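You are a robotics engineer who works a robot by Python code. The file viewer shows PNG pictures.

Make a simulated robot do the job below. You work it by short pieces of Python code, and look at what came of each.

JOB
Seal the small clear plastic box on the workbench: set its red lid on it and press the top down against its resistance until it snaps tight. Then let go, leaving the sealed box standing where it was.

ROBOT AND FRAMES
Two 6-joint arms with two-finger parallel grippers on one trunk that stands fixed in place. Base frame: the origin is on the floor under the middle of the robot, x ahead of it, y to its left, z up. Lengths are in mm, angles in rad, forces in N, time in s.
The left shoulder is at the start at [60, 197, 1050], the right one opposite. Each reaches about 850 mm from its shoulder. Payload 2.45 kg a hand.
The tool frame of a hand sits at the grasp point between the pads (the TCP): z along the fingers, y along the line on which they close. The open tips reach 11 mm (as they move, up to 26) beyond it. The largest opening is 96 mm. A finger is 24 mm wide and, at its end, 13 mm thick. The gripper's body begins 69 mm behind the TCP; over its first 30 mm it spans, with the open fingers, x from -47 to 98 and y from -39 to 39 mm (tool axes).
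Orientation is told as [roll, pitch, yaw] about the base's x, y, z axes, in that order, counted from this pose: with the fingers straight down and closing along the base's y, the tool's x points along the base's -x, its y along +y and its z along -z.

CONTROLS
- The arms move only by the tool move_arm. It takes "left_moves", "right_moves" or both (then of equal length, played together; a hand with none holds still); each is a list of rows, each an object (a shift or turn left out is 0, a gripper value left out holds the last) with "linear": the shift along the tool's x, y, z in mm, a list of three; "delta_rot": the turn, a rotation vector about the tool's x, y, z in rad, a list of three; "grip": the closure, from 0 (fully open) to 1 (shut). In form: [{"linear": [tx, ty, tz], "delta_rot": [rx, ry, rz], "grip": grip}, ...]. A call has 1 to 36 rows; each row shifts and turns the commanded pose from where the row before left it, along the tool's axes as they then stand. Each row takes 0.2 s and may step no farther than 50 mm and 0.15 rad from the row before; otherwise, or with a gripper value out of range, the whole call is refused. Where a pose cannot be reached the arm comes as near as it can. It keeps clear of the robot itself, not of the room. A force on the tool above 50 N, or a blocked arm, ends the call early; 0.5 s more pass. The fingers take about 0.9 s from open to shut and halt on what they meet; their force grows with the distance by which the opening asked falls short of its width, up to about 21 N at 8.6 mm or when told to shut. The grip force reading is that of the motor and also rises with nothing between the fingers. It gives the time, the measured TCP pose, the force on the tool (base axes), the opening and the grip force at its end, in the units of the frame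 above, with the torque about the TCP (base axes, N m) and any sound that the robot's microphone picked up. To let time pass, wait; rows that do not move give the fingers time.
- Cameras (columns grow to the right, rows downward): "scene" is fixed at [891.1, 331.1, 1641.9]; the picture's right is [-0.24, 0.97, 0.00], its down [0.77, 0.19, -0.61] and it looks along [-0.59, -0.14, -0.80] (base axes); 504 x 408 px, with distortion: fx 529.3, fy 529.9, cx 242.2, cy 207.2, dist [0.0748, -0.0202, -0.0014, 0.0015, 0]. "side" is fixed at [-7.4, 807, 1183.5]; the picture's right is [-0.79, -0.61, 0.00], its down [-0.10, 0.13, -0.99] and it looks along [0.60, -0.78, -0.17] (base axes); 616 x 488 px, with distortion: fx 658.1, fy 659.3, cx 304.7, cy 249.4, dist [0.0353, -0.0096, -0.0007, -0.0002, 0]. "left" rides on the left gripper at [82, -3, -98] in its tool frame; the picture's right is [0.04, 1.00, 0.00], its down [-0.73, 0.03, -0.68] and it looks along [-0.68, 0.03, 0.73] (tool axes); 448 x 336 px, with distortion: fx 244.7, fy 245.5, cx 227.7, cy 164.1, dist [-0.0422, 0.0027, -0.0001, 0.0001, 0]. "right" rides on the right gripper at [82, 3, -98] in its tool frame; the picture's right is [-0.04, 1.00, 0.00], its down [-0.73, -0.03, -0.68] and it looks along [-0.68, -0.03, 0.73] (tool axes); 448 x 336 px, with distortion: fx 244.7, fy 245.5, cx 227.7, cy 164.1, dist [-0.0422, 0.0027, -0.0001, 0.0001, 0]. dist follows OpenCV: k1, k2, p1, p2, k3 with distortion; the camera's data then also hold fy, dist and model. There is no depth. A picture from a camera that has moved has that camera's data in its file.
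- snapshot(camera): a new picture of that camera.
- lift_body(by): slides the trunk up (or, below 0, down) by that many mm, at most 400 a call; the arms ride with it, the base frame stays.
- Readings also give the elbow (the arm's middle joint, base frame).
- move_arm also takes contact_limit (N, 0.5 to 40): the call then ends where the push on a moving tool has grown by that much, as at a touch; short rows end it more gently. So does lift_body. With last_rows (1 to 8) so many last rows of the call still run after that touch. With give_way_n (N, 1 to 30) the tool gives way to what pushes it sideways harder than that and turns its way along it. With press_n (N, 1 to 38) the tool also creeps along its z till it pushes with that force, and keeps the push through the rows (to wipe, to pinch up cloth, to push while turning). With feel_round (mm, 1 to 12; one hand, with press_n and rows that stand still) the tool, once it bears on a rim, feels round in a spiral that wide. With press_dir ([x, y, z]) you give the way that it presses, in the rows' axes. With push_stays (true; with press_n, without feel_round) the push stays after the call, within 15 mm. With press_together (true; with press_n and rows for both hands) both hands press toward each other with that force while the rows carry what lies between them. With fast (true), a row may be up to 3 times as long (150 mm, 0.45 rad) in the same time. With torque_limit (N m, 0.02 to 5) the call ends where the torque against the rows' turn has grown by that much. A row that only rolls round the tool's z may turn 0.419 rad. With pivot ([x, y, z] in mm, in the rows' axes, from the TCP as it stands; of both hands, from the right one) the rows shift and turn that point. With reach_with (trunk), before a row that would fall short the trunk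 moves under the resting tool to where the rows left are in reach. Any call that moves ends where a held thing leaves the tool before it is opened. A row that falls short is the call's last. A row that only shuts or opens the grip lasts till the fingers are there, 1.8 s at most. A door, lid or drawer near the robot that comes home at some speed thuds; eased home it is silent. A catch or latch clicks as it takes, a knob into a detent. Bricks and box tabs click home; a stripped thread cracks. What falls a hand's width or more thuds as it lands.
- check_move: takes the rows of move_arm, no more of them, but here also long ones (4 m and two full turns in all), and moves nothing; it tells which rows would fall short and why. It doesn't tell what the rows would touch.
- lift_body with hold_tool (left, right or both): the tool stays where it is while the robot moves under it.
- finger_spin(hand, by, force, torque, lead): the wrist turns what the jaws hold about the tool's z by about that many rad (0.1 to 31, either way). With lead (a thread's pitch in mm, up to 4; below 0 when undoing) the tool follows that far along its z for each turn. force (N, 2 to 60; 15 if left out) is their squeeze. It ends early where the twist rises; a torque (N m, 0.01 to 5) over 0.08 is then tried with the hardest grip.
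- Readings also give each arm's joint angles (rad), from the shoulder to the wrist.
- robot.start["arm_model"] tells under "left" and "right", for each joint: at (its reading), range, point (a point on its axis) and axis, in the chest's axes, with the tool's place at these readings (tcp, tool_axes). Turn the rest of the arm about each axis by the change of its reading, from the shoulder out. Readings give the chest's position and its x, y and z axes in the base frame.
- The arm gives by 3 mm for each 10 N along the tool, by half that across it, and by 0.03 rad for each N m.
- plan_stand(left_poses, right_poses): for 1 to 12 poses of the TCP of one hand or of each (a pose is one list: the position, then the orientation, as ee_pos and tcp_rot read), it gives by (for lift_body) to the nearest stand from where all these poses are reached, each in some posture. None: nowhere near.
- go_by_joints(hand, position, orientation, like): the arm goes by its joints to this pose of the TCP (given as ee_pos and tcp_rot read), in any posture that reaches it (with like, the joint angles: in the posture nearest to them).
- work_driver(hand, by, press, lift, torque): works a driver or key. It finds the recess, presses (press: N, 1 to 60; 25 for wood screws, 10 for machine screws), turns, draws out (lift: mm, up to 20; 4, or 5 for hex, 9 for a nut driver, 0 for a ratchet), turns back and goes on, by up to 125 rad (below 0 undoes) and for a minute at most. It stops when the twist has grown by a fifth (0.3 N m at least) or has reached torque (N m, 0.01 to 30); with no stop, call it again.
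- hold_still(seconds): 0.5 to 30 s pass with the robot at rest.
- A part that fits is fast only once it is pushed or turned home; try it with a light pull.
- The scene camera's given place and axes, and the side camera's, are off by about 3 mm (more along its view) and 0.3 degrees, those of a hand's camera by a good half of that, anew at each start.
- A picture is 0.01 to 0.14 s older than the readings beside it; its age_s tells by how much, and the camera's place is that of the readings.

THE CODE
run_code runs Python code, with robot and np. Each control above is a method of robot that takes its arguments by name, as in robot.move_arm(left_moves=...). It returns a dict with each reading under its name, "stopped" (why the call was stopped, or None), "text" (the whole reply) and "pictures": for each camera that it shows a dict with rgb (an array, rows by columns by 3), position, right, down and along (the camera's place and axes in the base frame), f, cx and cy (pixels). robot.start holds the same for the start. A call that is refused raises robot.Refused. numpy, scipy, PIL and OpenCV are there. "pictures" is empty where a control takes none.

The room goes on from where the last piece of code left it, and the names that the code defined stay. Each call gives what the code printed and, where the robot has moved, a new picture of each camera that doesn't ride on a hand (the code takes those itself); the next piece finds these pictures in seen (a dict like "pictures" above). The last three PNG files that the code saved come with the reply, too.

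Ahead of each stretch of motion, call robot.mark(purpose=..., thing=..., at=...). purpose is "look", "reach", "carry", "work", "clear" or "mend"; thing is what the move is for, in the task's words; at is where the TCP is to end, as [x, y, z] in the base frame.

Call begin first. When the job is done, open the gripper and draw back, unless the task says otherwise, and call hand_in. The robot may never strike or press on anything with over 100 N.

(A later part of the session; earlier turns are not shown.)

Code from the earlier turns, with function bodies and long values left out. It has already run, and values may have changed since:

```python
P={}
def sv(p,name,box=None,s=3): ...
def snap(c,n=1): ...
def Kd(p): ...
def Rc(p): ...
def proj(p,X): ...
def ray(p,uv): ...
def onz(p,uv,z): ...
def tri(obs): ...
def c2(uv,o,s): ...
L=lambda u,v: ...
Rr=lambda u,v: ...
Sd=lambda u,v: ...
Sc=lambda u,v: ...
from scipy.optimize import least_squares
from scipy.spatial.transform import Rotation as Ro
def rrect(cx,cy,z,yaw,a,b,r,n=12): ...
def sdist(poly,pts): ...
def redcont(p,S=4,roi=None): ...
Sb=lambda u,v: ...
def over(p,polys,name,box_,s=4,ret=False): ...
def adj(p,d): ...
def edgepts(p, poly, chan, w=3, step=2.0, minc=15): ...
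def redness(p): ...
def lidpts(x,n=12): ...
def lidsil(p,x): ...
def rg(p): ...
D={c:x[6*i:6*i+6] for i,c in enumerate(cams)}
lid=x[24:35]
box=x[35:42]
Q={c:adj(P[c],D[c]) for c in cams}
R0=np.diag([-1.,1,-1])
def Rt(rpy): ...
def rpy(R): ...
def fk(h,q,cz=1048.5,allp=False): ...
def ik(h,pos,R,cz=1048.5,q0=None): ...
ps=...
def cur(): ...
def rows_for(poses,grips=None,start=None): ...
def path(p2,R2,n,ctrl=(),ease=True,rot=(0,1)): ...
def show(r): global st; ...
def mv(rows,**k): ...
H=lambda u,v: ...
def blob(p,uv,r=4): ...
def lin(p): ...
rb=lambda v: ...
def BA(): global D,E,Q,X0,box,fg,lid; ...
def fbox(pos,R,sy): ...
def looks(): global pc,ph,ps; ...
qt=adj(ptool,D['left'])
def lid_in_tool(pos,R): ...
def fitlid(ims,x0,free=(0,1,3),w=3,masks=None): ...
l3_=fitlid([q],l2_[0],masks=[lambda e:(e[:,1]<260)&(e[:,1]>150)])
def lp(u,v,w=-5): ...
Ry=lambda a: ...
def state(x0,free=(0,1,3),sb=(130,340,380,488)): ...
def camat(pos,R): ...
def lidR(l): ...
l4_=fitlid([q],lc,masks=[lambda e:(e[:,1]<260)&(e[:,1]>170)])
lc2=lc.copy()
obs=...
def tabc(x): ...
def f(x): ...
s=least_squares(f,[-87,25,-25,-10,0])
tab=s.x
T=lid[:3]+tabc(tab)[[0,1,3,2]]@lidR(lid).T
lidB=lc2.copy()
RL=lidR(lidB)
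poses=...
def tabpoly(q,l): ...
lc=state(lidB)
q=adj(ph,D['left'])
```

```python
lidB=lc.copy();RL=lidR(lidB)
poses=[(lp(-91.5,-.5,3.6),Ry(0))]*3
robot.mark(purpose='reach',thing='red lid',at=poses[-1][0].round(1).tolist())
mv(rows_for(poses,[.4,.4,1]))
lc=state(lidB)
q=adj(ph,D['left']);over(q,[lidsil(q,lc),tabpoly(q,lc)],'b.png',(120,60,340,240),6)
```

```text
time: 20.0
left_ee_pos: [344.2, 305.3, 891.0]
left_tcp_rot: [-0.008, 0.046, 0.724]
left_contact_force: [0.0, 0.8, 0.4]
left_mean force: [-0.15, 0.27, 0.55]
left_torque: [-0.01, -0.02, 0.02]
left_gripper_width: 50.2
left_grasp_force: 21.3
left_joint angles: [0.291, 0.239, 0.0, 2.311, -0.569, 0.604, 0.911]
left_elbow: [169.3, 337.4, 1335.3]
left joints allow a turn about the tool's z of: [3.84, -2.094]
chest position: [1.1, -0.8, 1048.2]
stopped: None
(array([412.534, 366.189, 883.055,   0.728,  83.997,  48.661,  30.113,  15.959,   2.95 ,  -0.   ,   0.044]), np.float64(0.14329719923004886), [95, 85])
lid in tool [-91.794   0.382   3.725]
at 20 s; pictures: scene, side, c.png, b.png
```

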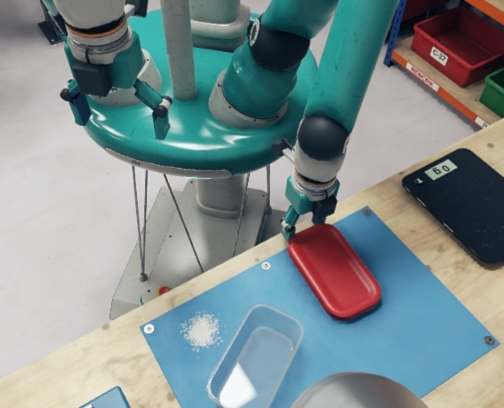

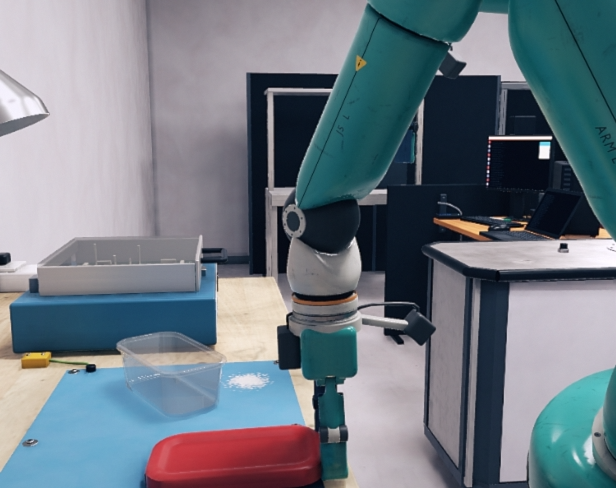

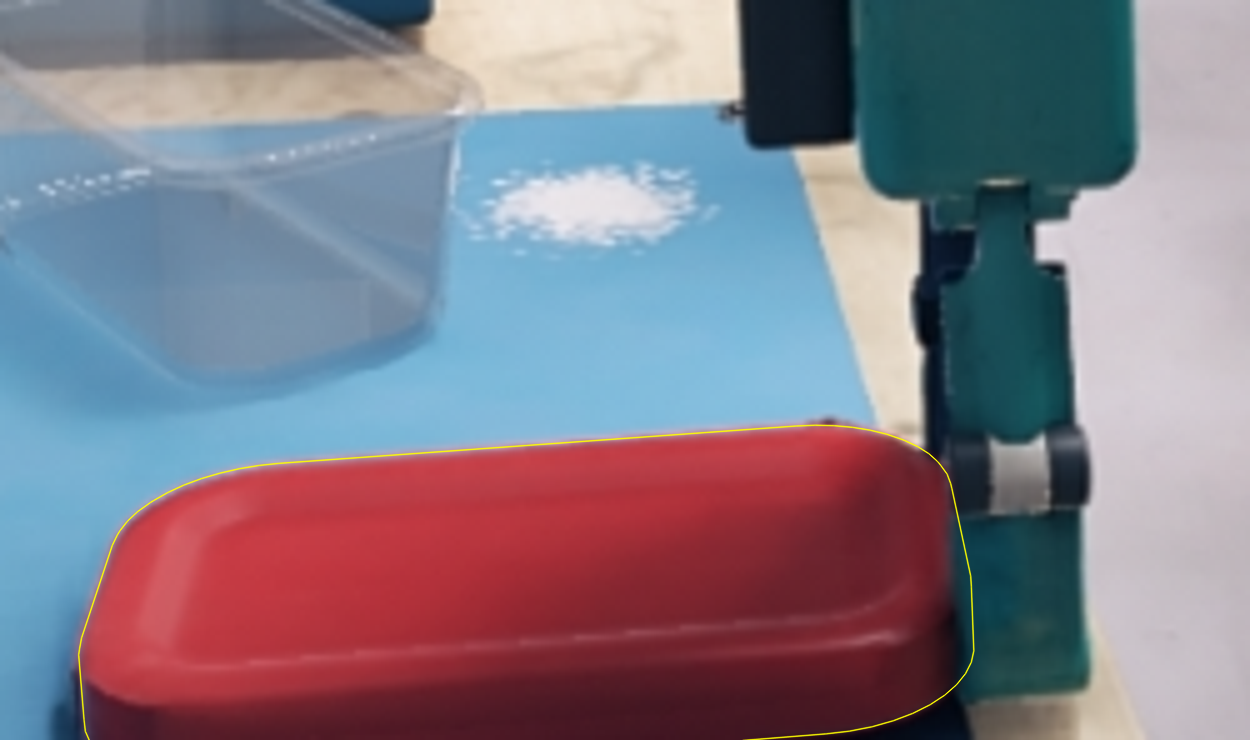

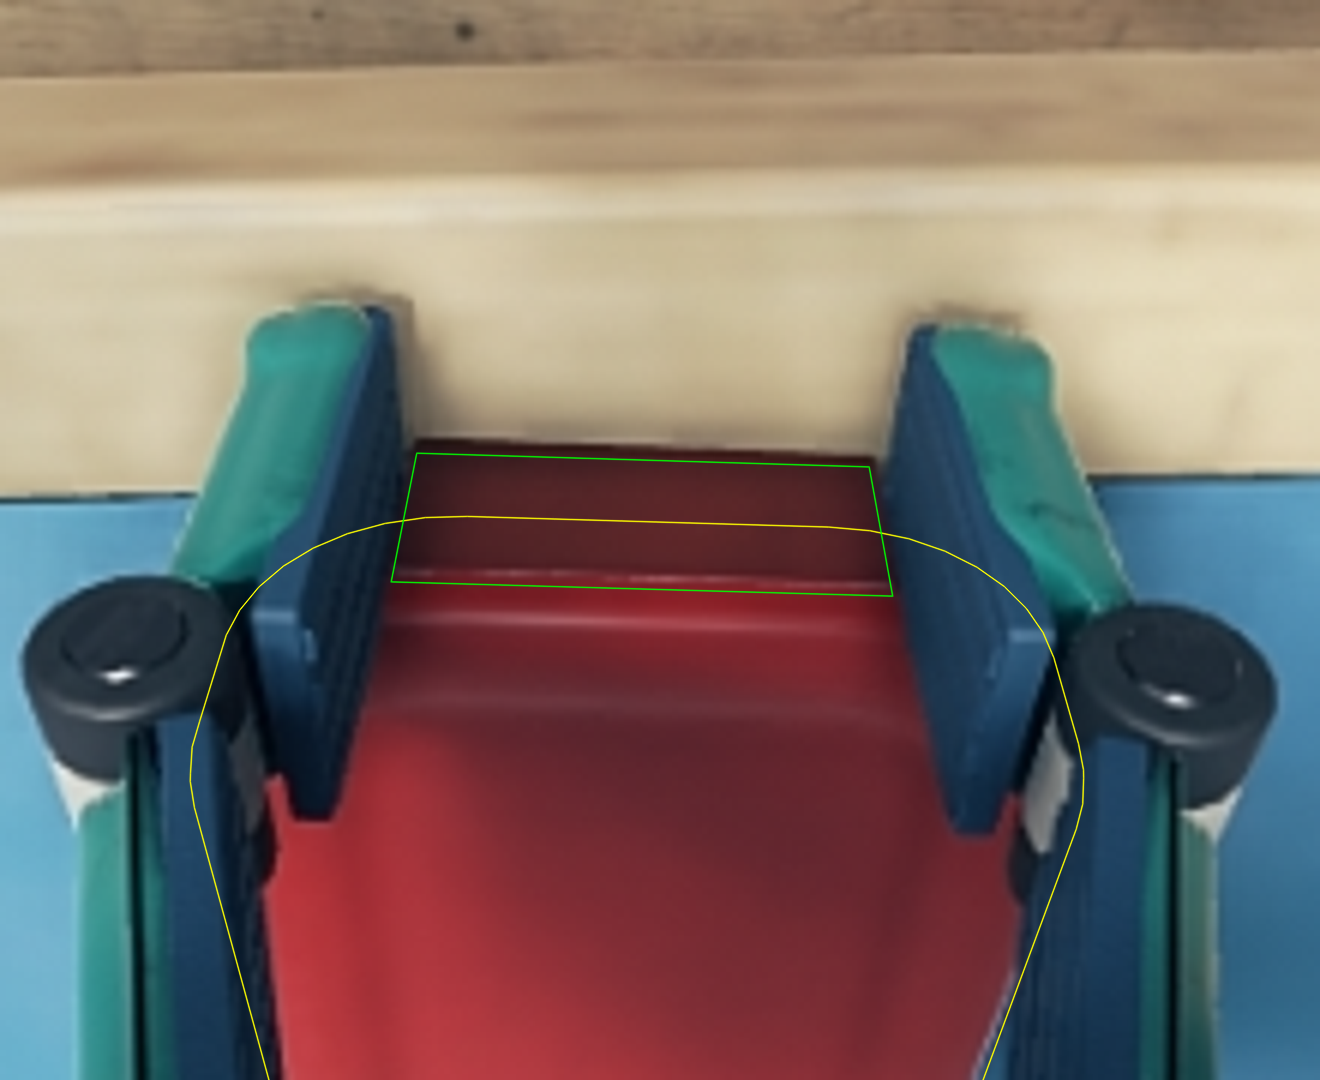

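```python
pos,R=cur();ph0=ph
robot.mark(purpose='carry',thing='red lid',at=[520,303,940])
mv(rows_for(path(pos+[0,0,28],Rt([0,0,.724]),4)))
def predict(l,pose0,pose1):
    Rd=pose1[1]@pose0[1].T;l=l.copy();l[:3]=pose1[0]+Rd@(l[:3]-pose0[0]);e=Ro.from_matrix(Rd@lidR(l)).as_euler('xyz');l[9],l[10],l[3]=e;return l
F6=(0,1,2,3,9,10)
lpred=predict(lc,(pos,R),cur());print(lpred)
lc=state(lpred,F6,sb=(130,320,380,488))
q=adj(ph,D['left']);over(q,[lidsil(q,lc),tabpoly(q,lc)],'b.png',(0,0,448,336),3)
```

```text
time: 21.1
left_ee_pos: [344.3, 307.6, 917.9]
left_tcp_rot: [0.005, -0.002, 0.725]
left_contact_force: [-0.2, 0.1, -0.8]
left_torque: [0.0, 0.02, 0.0]
left_gripper_width: 50.2
left_grasp_force: 20.9
left_joint angles: [0.239, 0.161, 0.0, 2.314, -0.579, 0.667, 0.948]
left_elbow: [147.9, 328.9, 1347.6]
left joints allow a turn about the tool's z of: [3.84, -1.92]
chest position: [1.0, -0.8, 1048.2]
stopped: None
[412.748 368.776 914.36    0.729  83.997  48.661  30.113  15.959   2.95    0.013  -0.005]
(array([413.95 , 366.853, 913.634,   0.723,  83.997,  48.661,  30.113,  15.959,   2.95 ,   0.006,   0.003]), np.float64(0.08906448445348739), [94, 142])
lid in tool [-91.417  -1.858   4.439]
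at 21 s; pictures: scene, side, c.png, b.png
```

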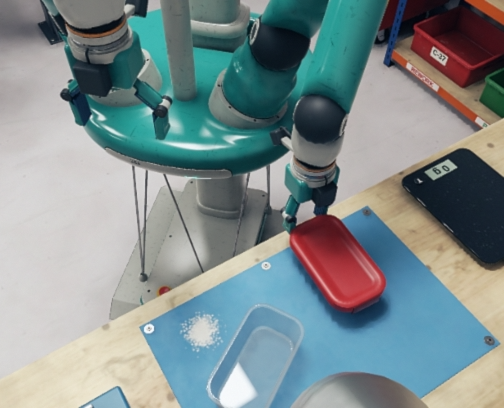

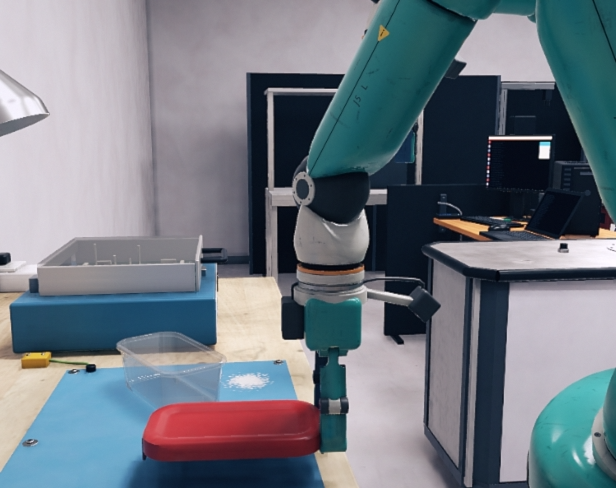

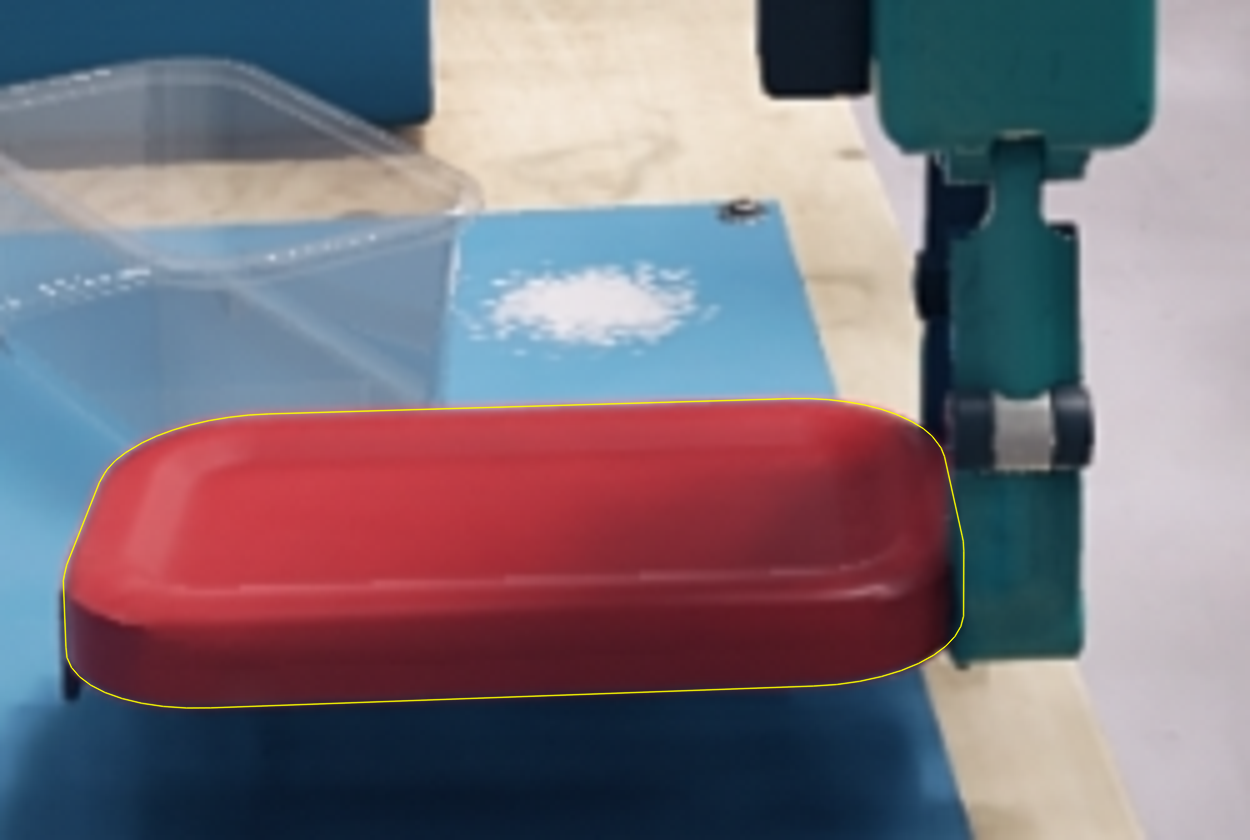

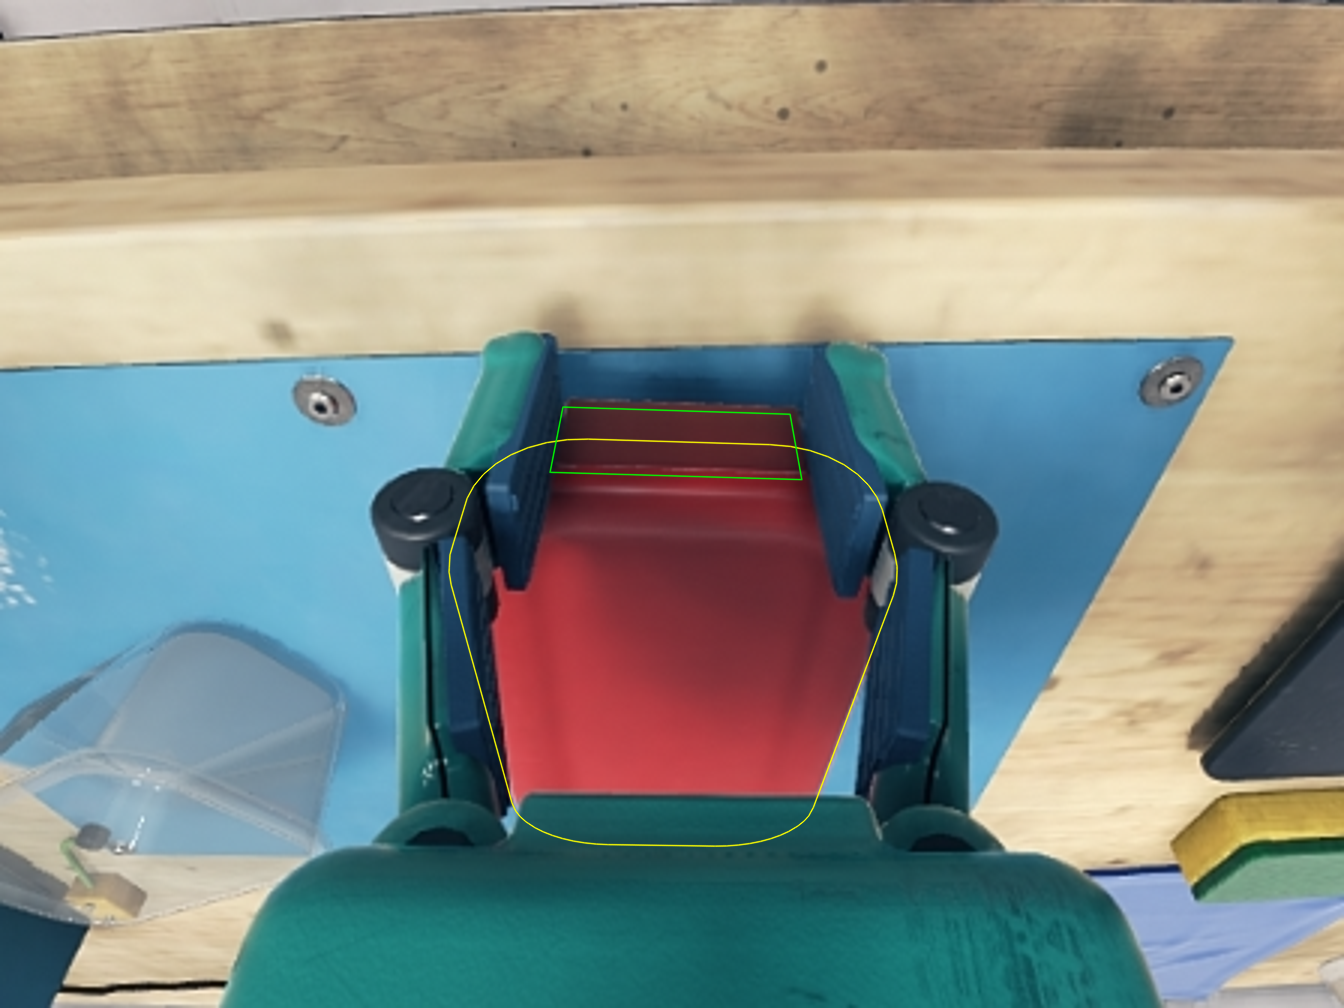

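```python
Bs=snap('scene',12);Bd=snap('side',12);Bh=snap('left',8);poseBh=cur()
def enh(p,b,s,name,lo=1,hi=99):
    im=p['rgb'][b[1]:b[3],b[0]:b[2]].astype(float);a,c=np.percentile(im,[lo,hi])
    im=np.clip((im-a)/(c-a),0,1)*255;sv(im.astype(np.uint8),name,None,s)
enh(Bs,(195,295,315,408),10,'a.png',1,92);enh(Bd,(108,322,232,402),11,'b.png');enh(P['right'],(325,70,420,170),10,'c.png',15,99)
```

```text
at 21 s; pictures: a.png, b.png, c.png
```

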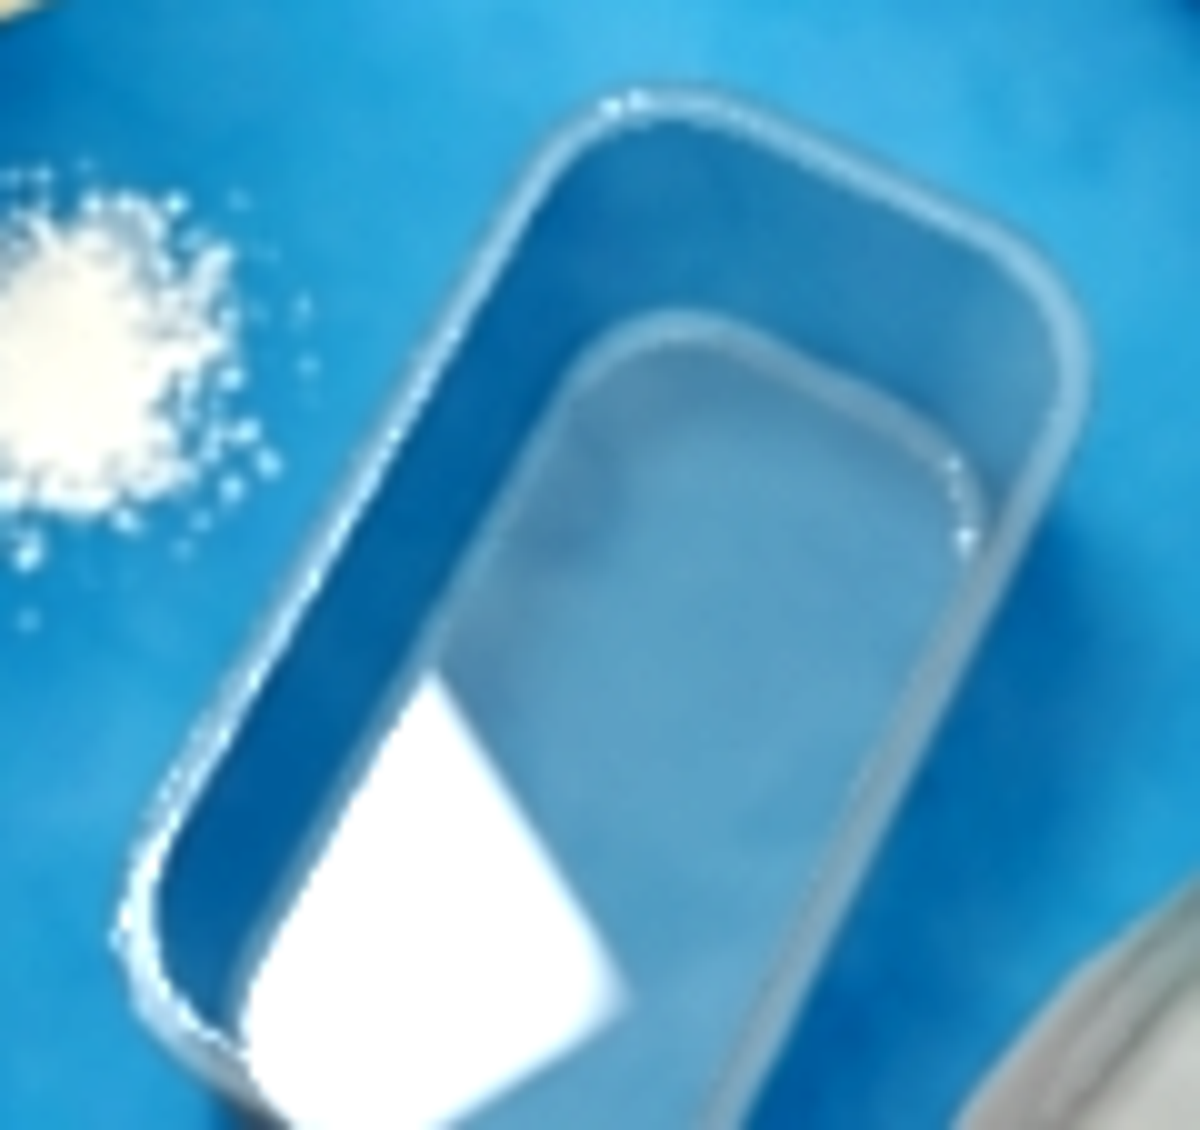

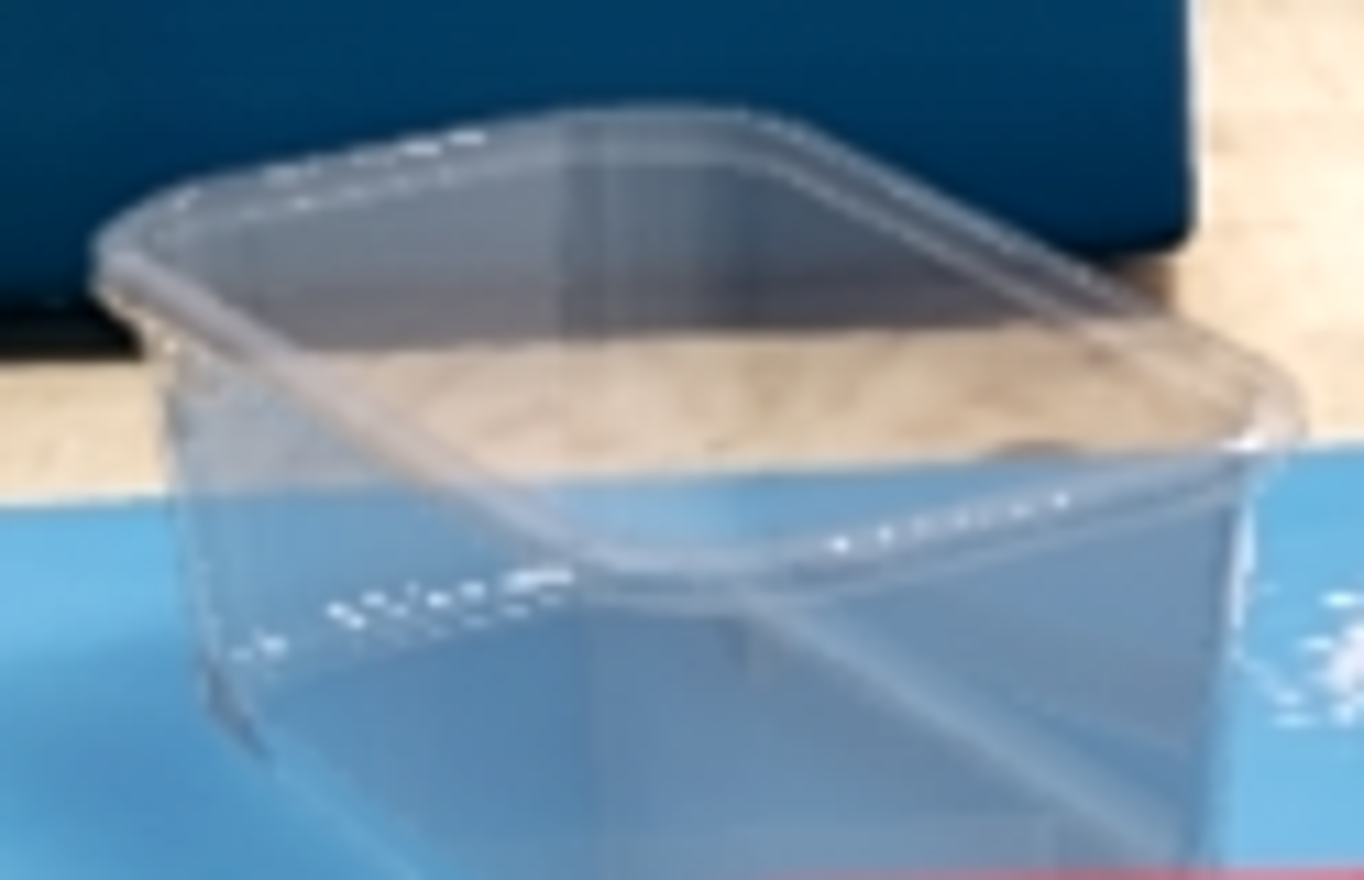

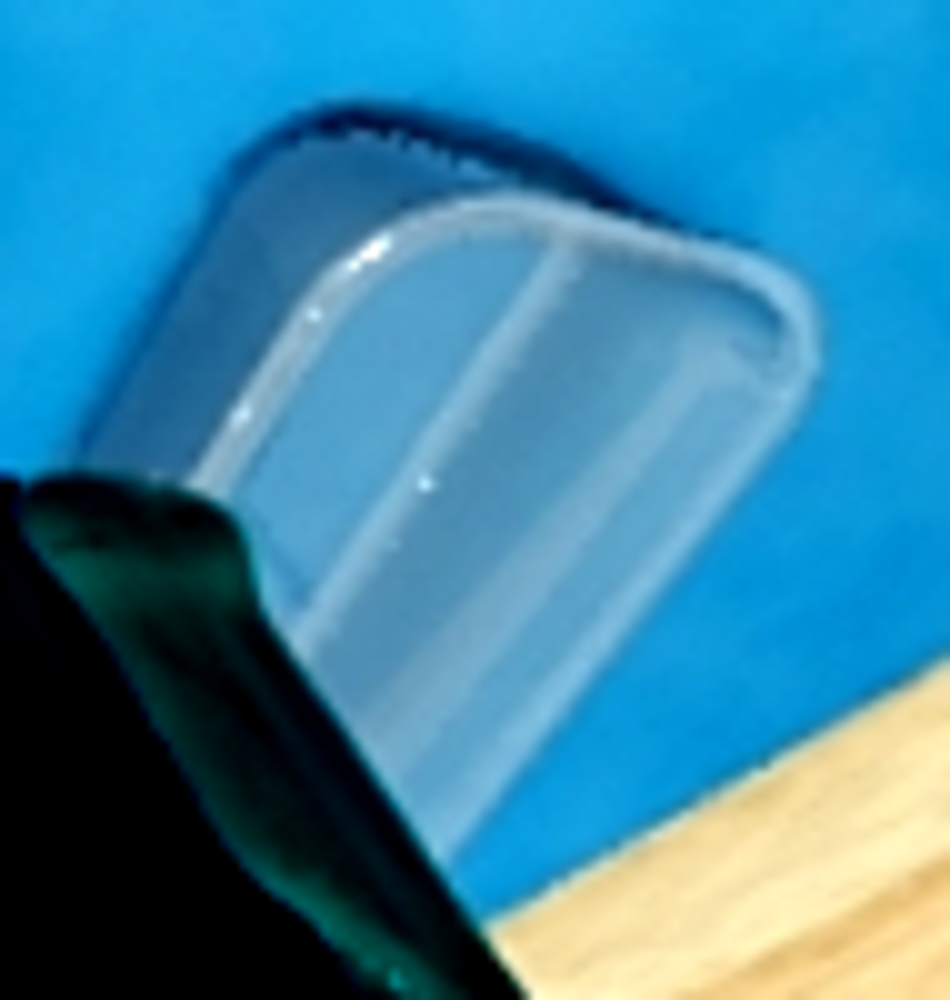

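```python
band={'scene':[c2(u,(195,295),10) for u in [(670,100),(615,105),(560,150),(455,333),(395,432),(315,578),(225,728),(148,880),(150,975),(200,1045),(740,116),(850,172),(970,232),(1040,285),(1075,365),(1055,450),(975,600),(880,800),(800,975),(730,1110)]],
'side':[c2(u,(108,322),11) for u in [(112,252),(185,198),(280,173),(470,137),(640,115),(750,118),(850,165),(1050,265),(1200,345),(1280,410),(1245,445),(1060,497),(840,545),(700,567),(600,550),(500,495),(350,405),(200,310)]],
'right':[c2(u,(325,70),10) for u in [(210,470),(315,315),(370,255),(440,215),(520,208),(620,232),(730,263),(790,305),(803,365),(740,460),(620,615),(480,800)]]}
band={k:np.array(v) for k,v in band.items()}
for use in [['scene','side','right'],['scene','side']]:
    s=least_squares(lambda x:np.concatenate([sdist(proj(Q[c],rrect(*x)),band[c]) for c in use]),box,x_scale='jac');print(s.x,np.std(s.fun));print(s.fun.round(1))
bx=s.x
q=Q['left'];over(q,[proj(q,rrect(*bx))],'a.png',(160,145,240,225),12)
q=adj(Bh,D['left']);over(q,[proj(q,rrect(*bx))],'b.png',(0,195,130,320),8)
q=adj(Bd,D['side']);over(q,[proj(q,rrect(*bx))],'c.png',(108,322,232,402),11)
```

```text
[607.295 280.128 920.523  -0.252  77.731  41.899  22.204] 0.442352703107813
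[-0.2  0.2 -0.5 -0.7 -0.4 -0.6 -0.2 -0.3  0.  -0.  -0.3 -0.6 -0.8 -0.6  0.2  0.8  0.1  0.3  0.7  0.3 -0.4 -0.1  0.3  0.2  0.1  0.8  0.6  0.5  0.1
  0.2  0.2  0.1 -0.3  0.3 -0.2 -0.6 -0.4 -0.5  0.9  0.1  0.2  0.6  0.7  0.7  0.3 -0.4  0.1 -0.3 -0.3 -0. ]
[607.552 280.335 920.795  -0.253  77.217  41.788  20.83 ] 0.37134874156069586
[-0.1  0.3 -0.3 -0.5 -0.1 -0.4 -0.  -0.3 -0.   0.2  0.1 -0.2 -0.4 -0.7 -0.   0.6 -0.   0.2  0.6  0.3 -0.5 -0.3  0.2  0.1 -0.1  0.6  0.5  0.5  0.1
  0.5  0.5  0.6  0.2  0.5 -0.2 -0.5 -0.3 -0.4]
at 21 s; pictures: a.png, b.png, c.png
```

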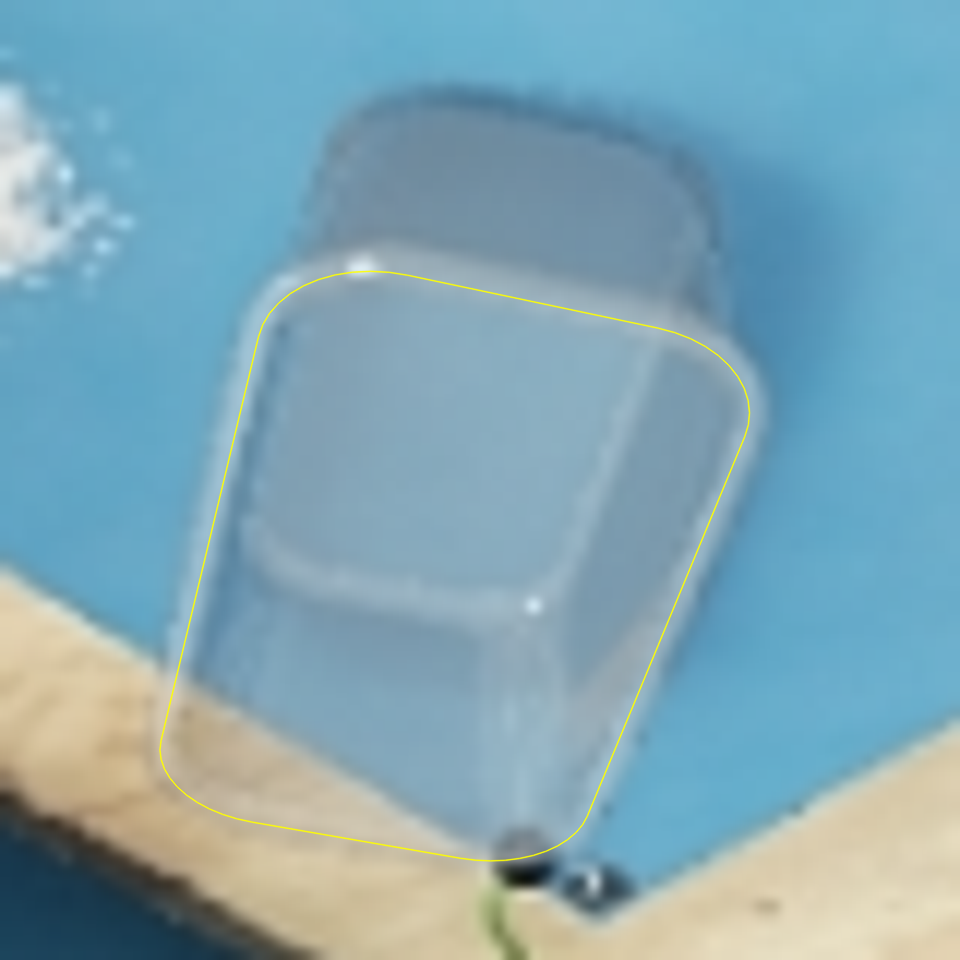

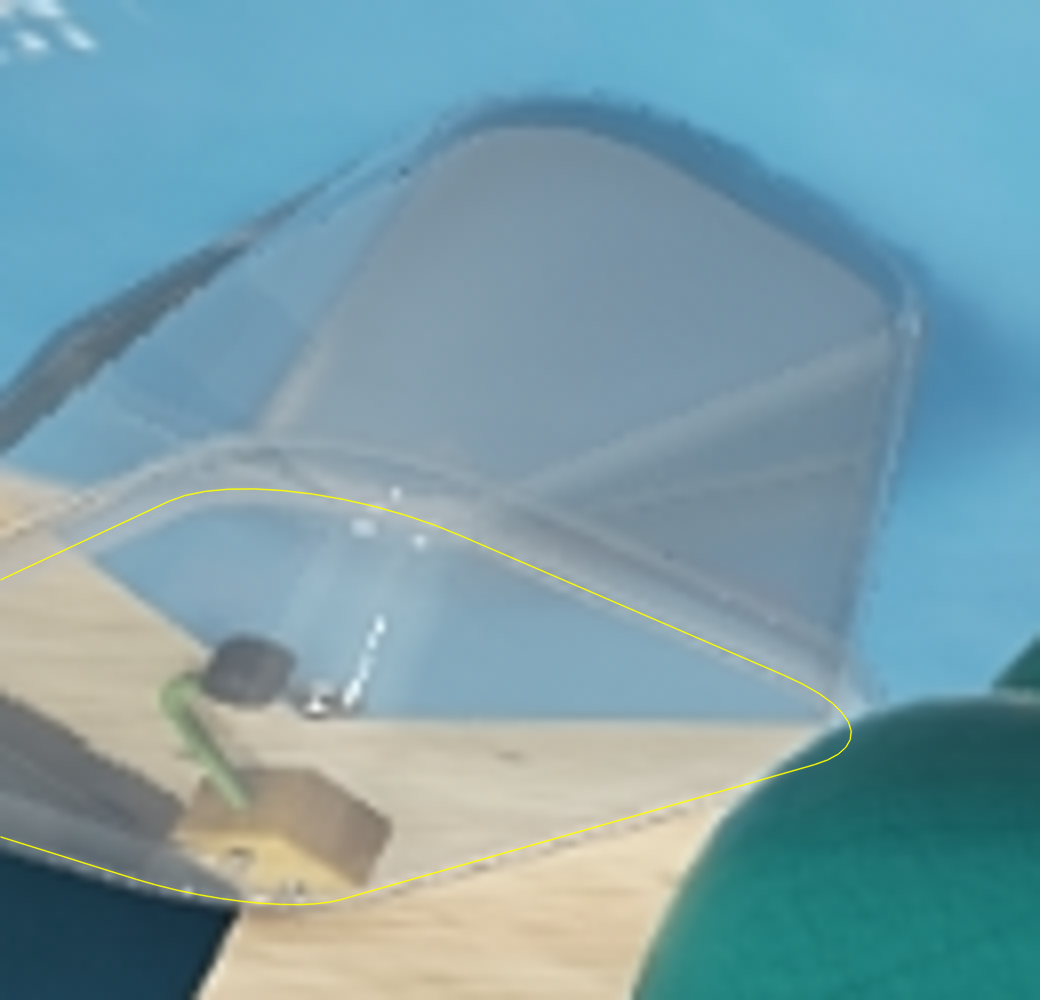

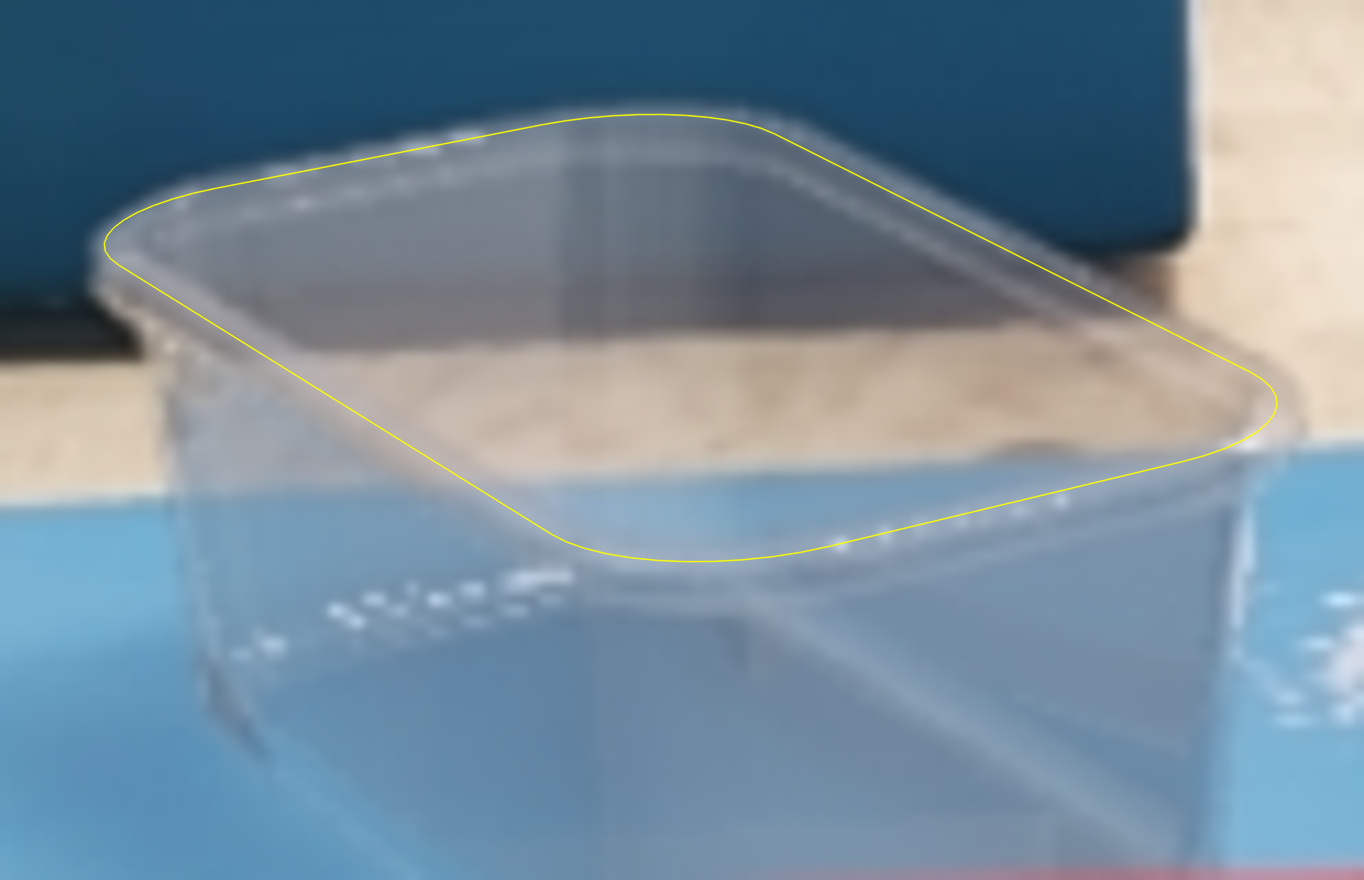

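```python
bc=np.array([607.4,280.2,920.7]);byaw=-.252;Rb=Rt([0,0,byaw]);RB=Ro.from_euler('z',byaw).as_matrix()
off=np.array([-91.2,0,4.3])
tg=bc+[0,0,37]-Rb@off;print(tg)
pos,R=cur()
poses=path(tg,Rb,15,ctrl=[pos+[15,0,75],tg+[-30,0,30]])
ok=True
for p_,R_ in poses:
    X=p_+(rrect(off[0],0,off[2]+27,0,86,49,25))@R_.T;Y=(X-bc)@RB
    near=(abs(Y[:,0])<95)&(abs(Y[:,1])<60)
    if near.any(): print(p_.round(),Y[near,2].min().round(1));ok&=Y[near,2].min()>8
rows=rows_for(poses);print(robot.check_move(left_moves=rows)['text'])
if ok:
    robot.mark(purpose='carry',thing='red lid',at=(tg-[0,0,30]).round(1).tolist())
    mv(rows)
    lpred=predict(lc,(pos,R),cur());print(lpred)
    lc=state(lpred,F6,sb=(90,270,290,430));print('lid in box frame',(lc[:3]-bc)@RB,lc[3]-byaw)
    q=adj(ph,D['left']);over(q,[tabpoly(q,lc),proj(q,rrect(*bx))],'b.png',(90,20,370,280),4)
    q=adj(pc,D['scene']);over(q,[lidsil(q,lc),proj(q,rrect(*bx))],'a.png',(185,260,325,408),7)
```

```text
[519.08 302.94 962.  ]
[367. 307. 956.] 3.8
[381. 307. 965.] 13.0
[397. 306. 972.] 20.4
[416. 306. 978.] 25.5
[436. 305. 980.] 28.4
[455. 304. 981.] 28.9
[473. 304. 980.] 27.5
[489. 303. 977.] 24.6
[501. 303. 973.] 20.9
[510. 303. 969.] 16.8
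[516. 303. 965.] 13.0
[519. 303. 962.] 10.0
every row is in reach
at 21 s; pictures: scene, side
```

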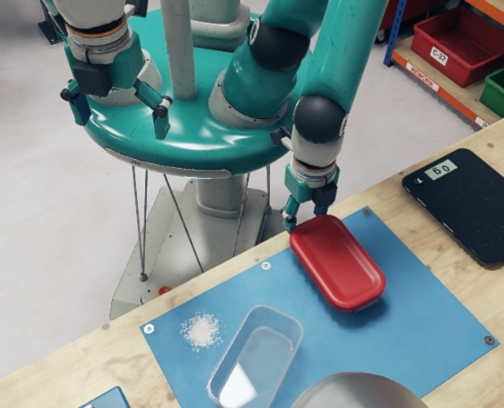

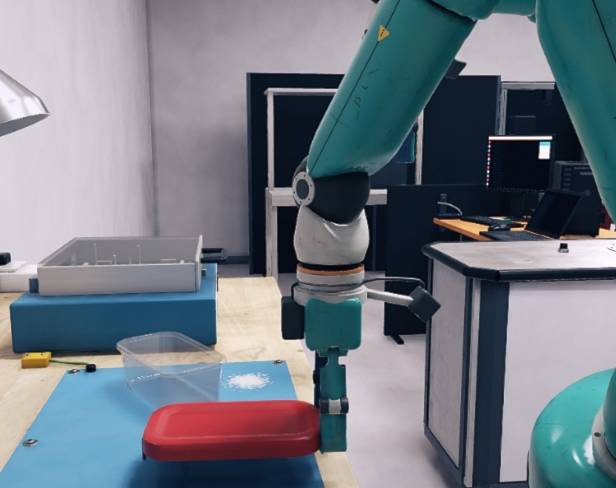

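```python
poses=path(tg,Rb,15,ctrl=[pos+[0,0,90],tg+[-35,0,25]],rot=(.12,.95))
ok=True
for p_,R_ in poses:
    X=p_+(rrect(off[0],0,off[2]+27,0,86,49,25))@R_.T;Y=(X-bc)@RB
    near=(abs(Y[:,0])<95)&(abs(Y[:,1])<60)
    if near.any(): ok&=Y[near,2].min()>8
rows=rows_for(poses);print(ok,max(np.linalg.norm(r['delta_rot']) for r in rows))
def boxlook(x0):
    l=state(x0,F6,sb=(90,270,290,430));print('lid in box frame',(l[:3]-bc)@RB,l[3]-byaw,l[9:])
    q=adj(ph,D['left']);over(q,[tabpoly(q,l),proj(q,rrect(*bx))],'b.png',(90,20,370,280),4)
    q=adj(pc,D['scene']);over(q,[lidsil(q,l),proj(q,rrect(*bx))],'a.png',(185,260,325,408),7)
    return l
if ok:
    robot.mark(purpose='carry',thing='red lid',at=(tg-[0,0,30]).round(1).tolist())
    mv(rows)
    lpred=predict(lc,(pos,R),cur());print(lpred)
    lc=boxlook(lpred)
```

```text
True 0.101913376892402
time: 24.5
left_ee_pos: [519.2, 300.5, 961.9]
left_tcp_rot: [0.003, 0.004, -0.254]
left_contact_force: [-0.4, 1.2, 0.1]
left_torque: [0.01, 0.03, 0.03]
left_gripper_width: 50.2
left_grasp_force: 20.3
left_joint angles: [0.106, 0.518, 0.0, 1.571, -0.408, 1.052, -0.157]
left_elbow: [254.9, 314.2, 1300.6]
left joints allow a turn about the tool's z of: [2.793, -3.142]
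chest position: [1.4, -0.7, 1048.2]
stopped: None
[607.202 275.748 957.09   -0.256  83.997  48.661  30.113  15.959   2.95    0.004   0.009]
(array([607.704, 275.905, 956.613,  -0.259,  83.997,  48.661,  30.113,  15.959,   2.95 ,   0.002,   0.003]), np.float64(0.1443125894239003), [100, 56])
lid in tool [-91.865  -1.582   4.914]
lid in box frame [ 1.365 -4.084 35.913] -0.007120078520686357 [0.002 0.003]
at 24 s; pictures: scene, side, c.png, b.png, a.png
```

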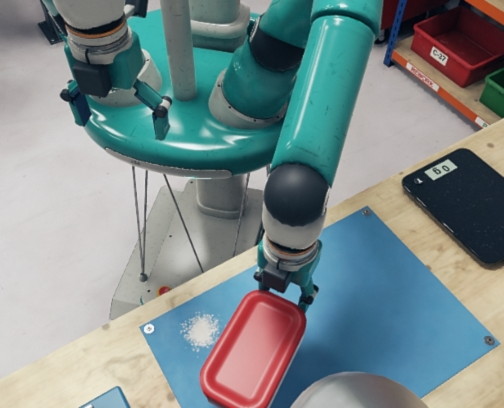

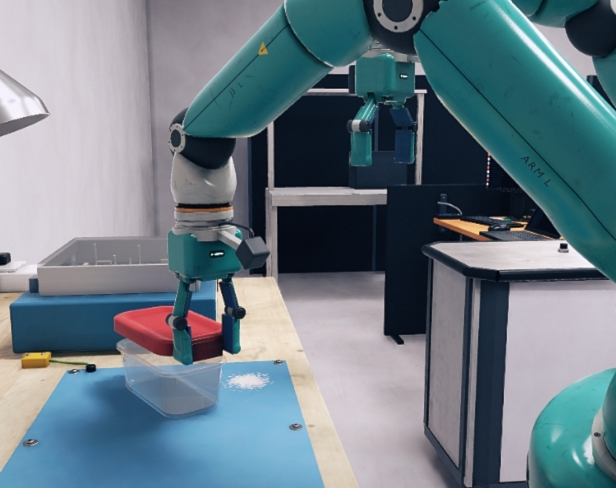

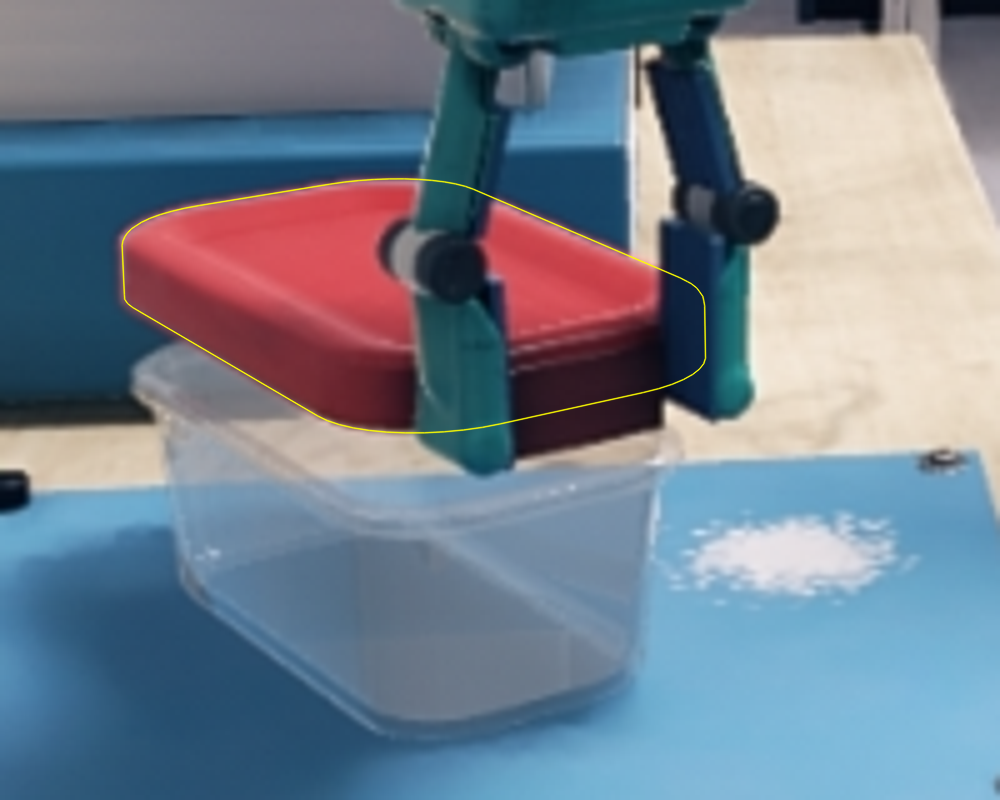

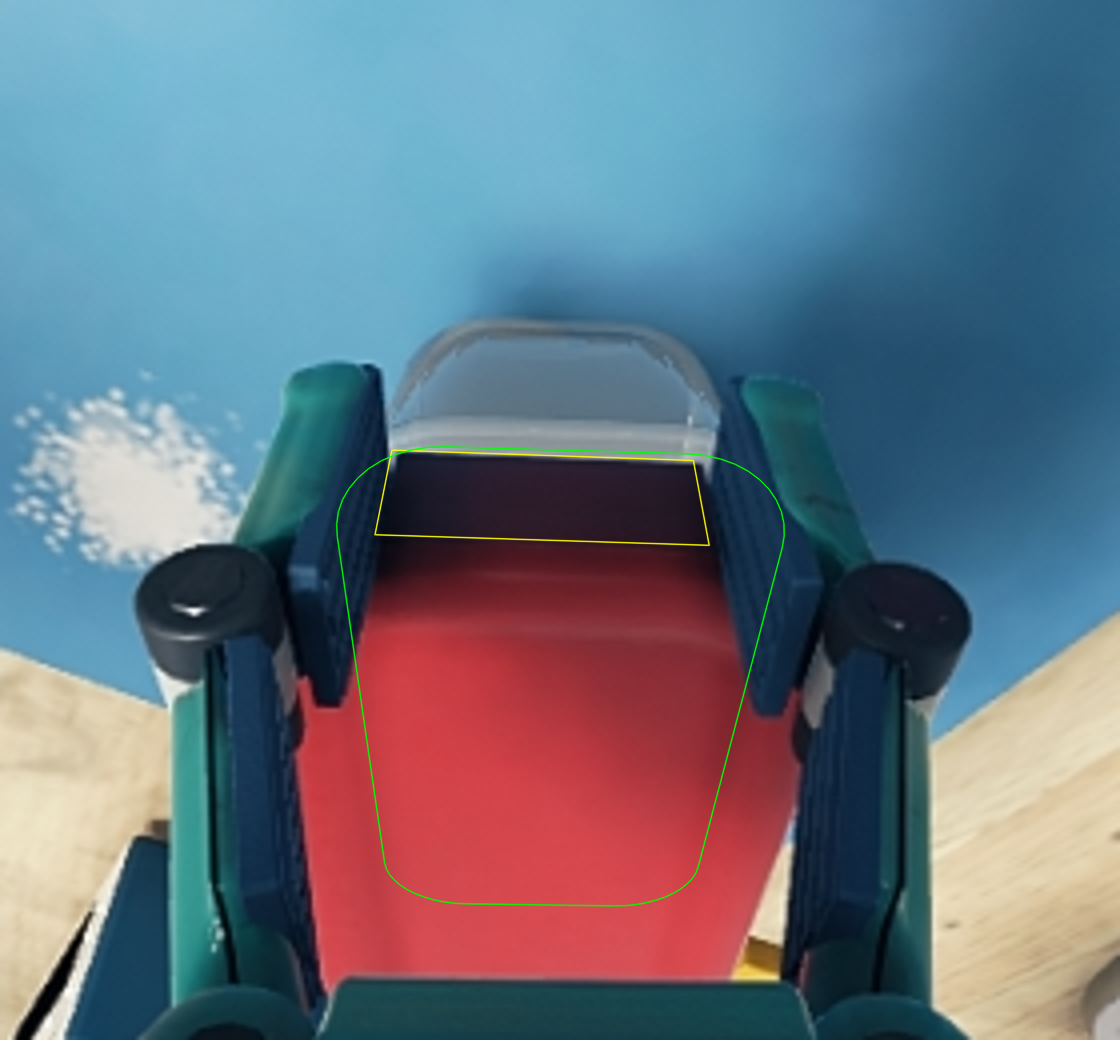

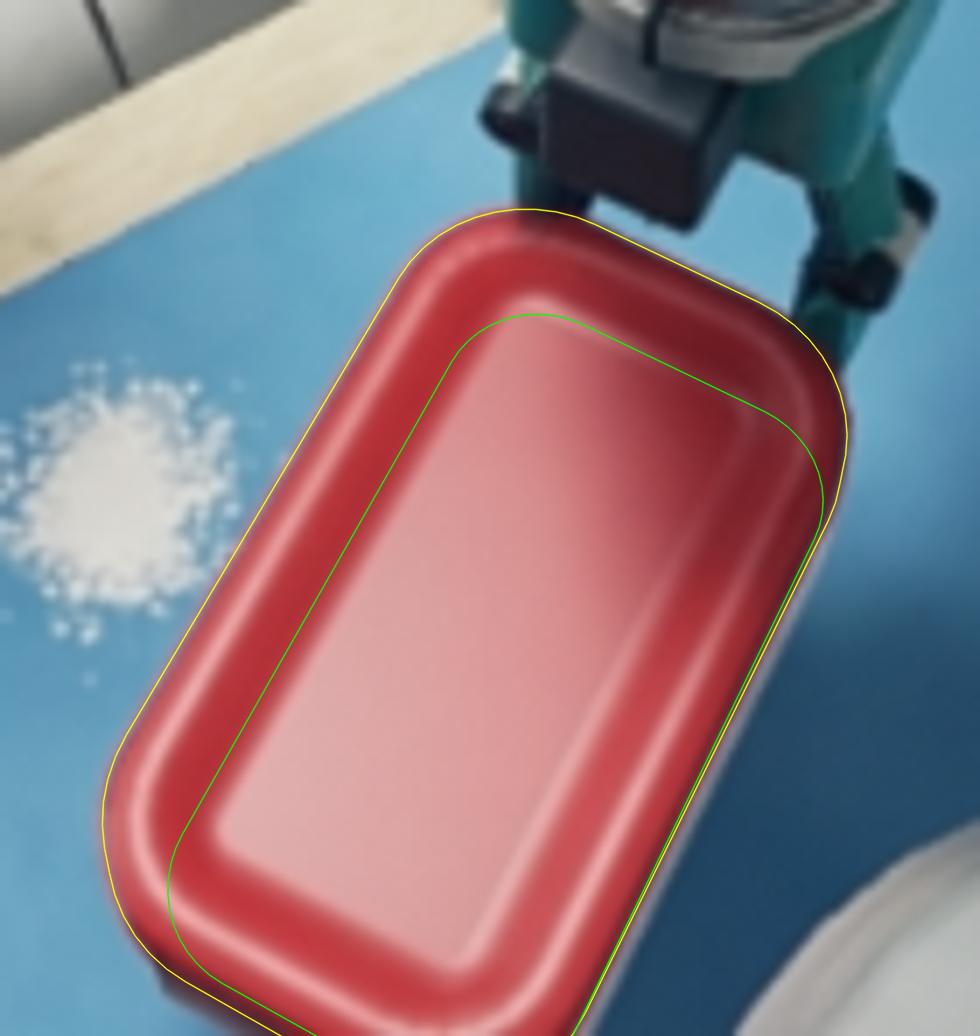

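```python
ph=snap('left',10);pos,R=cur();q=camat(pos,R)
im=ph['rgb'][90:165,175:285].astype(float);im=255*(im/255)**.6;sv(im.astype(np.uint8),'a.png',None,12)
G=lambda u,v:c2((u,v),(90,20),4)
for z in [866]:
    X=onz(q,[G(*u) for u in [(393,405),(407,372),(435,338),(480,319),(560,319),(630,324),(675,345),(705,378),(719,408)]],z);print(((X-bc)@RB).round(1))
for z,uv in [(915,[(440,418),(660,422)]),(920.7,[(440,440),(660,446)])]:
    X=onz(q,[G(*u) for u in uv],z);print(((X-bc)@RB).round(1))
print('tcp',(pos-bc)@RB)
X=onz(q,[G(*u) for u in [(790,752),(732,975)]],pos[2]-4.5-2.5);print('lid left edge',((X-bc)@RB).round(1),(X-pos)@R)
X=onz(q,[G(*u) for u in [(398,453),(702,461)]],pos[2]-4.3-26.2);print('tab',((X-bc)@RB).round(1),(X-pos)@R)
im=Bh['rgb'][90:165,175:285].astype(float);im=255*(im/255)**.6;sv(im.astype(np.uint8),'b.png',None,12)
```

```text
[[-49.7 -37.3 -54.7]
 [-58.5 -33.5 -54.7]
 [-67.3 -26.8 -54.7]
 [-72.2 -16.8 -54.7]
 [-72.8   0.6 -54.7]
 [-72.1  15.9 -54.7]
 [-67.4  26.4 -54.7]
 [-59.2  34.2 -54.7]
 [-51.4  38.6 -54.7]]
[[-79.  -21.3  -5.7]
 [-79.4  17.4  -5.7]]
[[-78.3 -20.9   0. ]
 [-78.3  17.    0. ]]
tcp [-90.476  -2.333  41.2  ]
lid left edge [[-38.1  41.5  34.2]
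 [ 47.9  45.5  34.2]] [[ -52.283   43.956    6.923]
 [-138.26    48.091    6.591]]
tab [[-83.  -26.6  10.7]
 [-83.   22.3  10.7]] [[ -7.648 -24.355  30.397]
 [ -7.5    24.586  30.544]]
at 24 s; pictures: a.png, b.png
```

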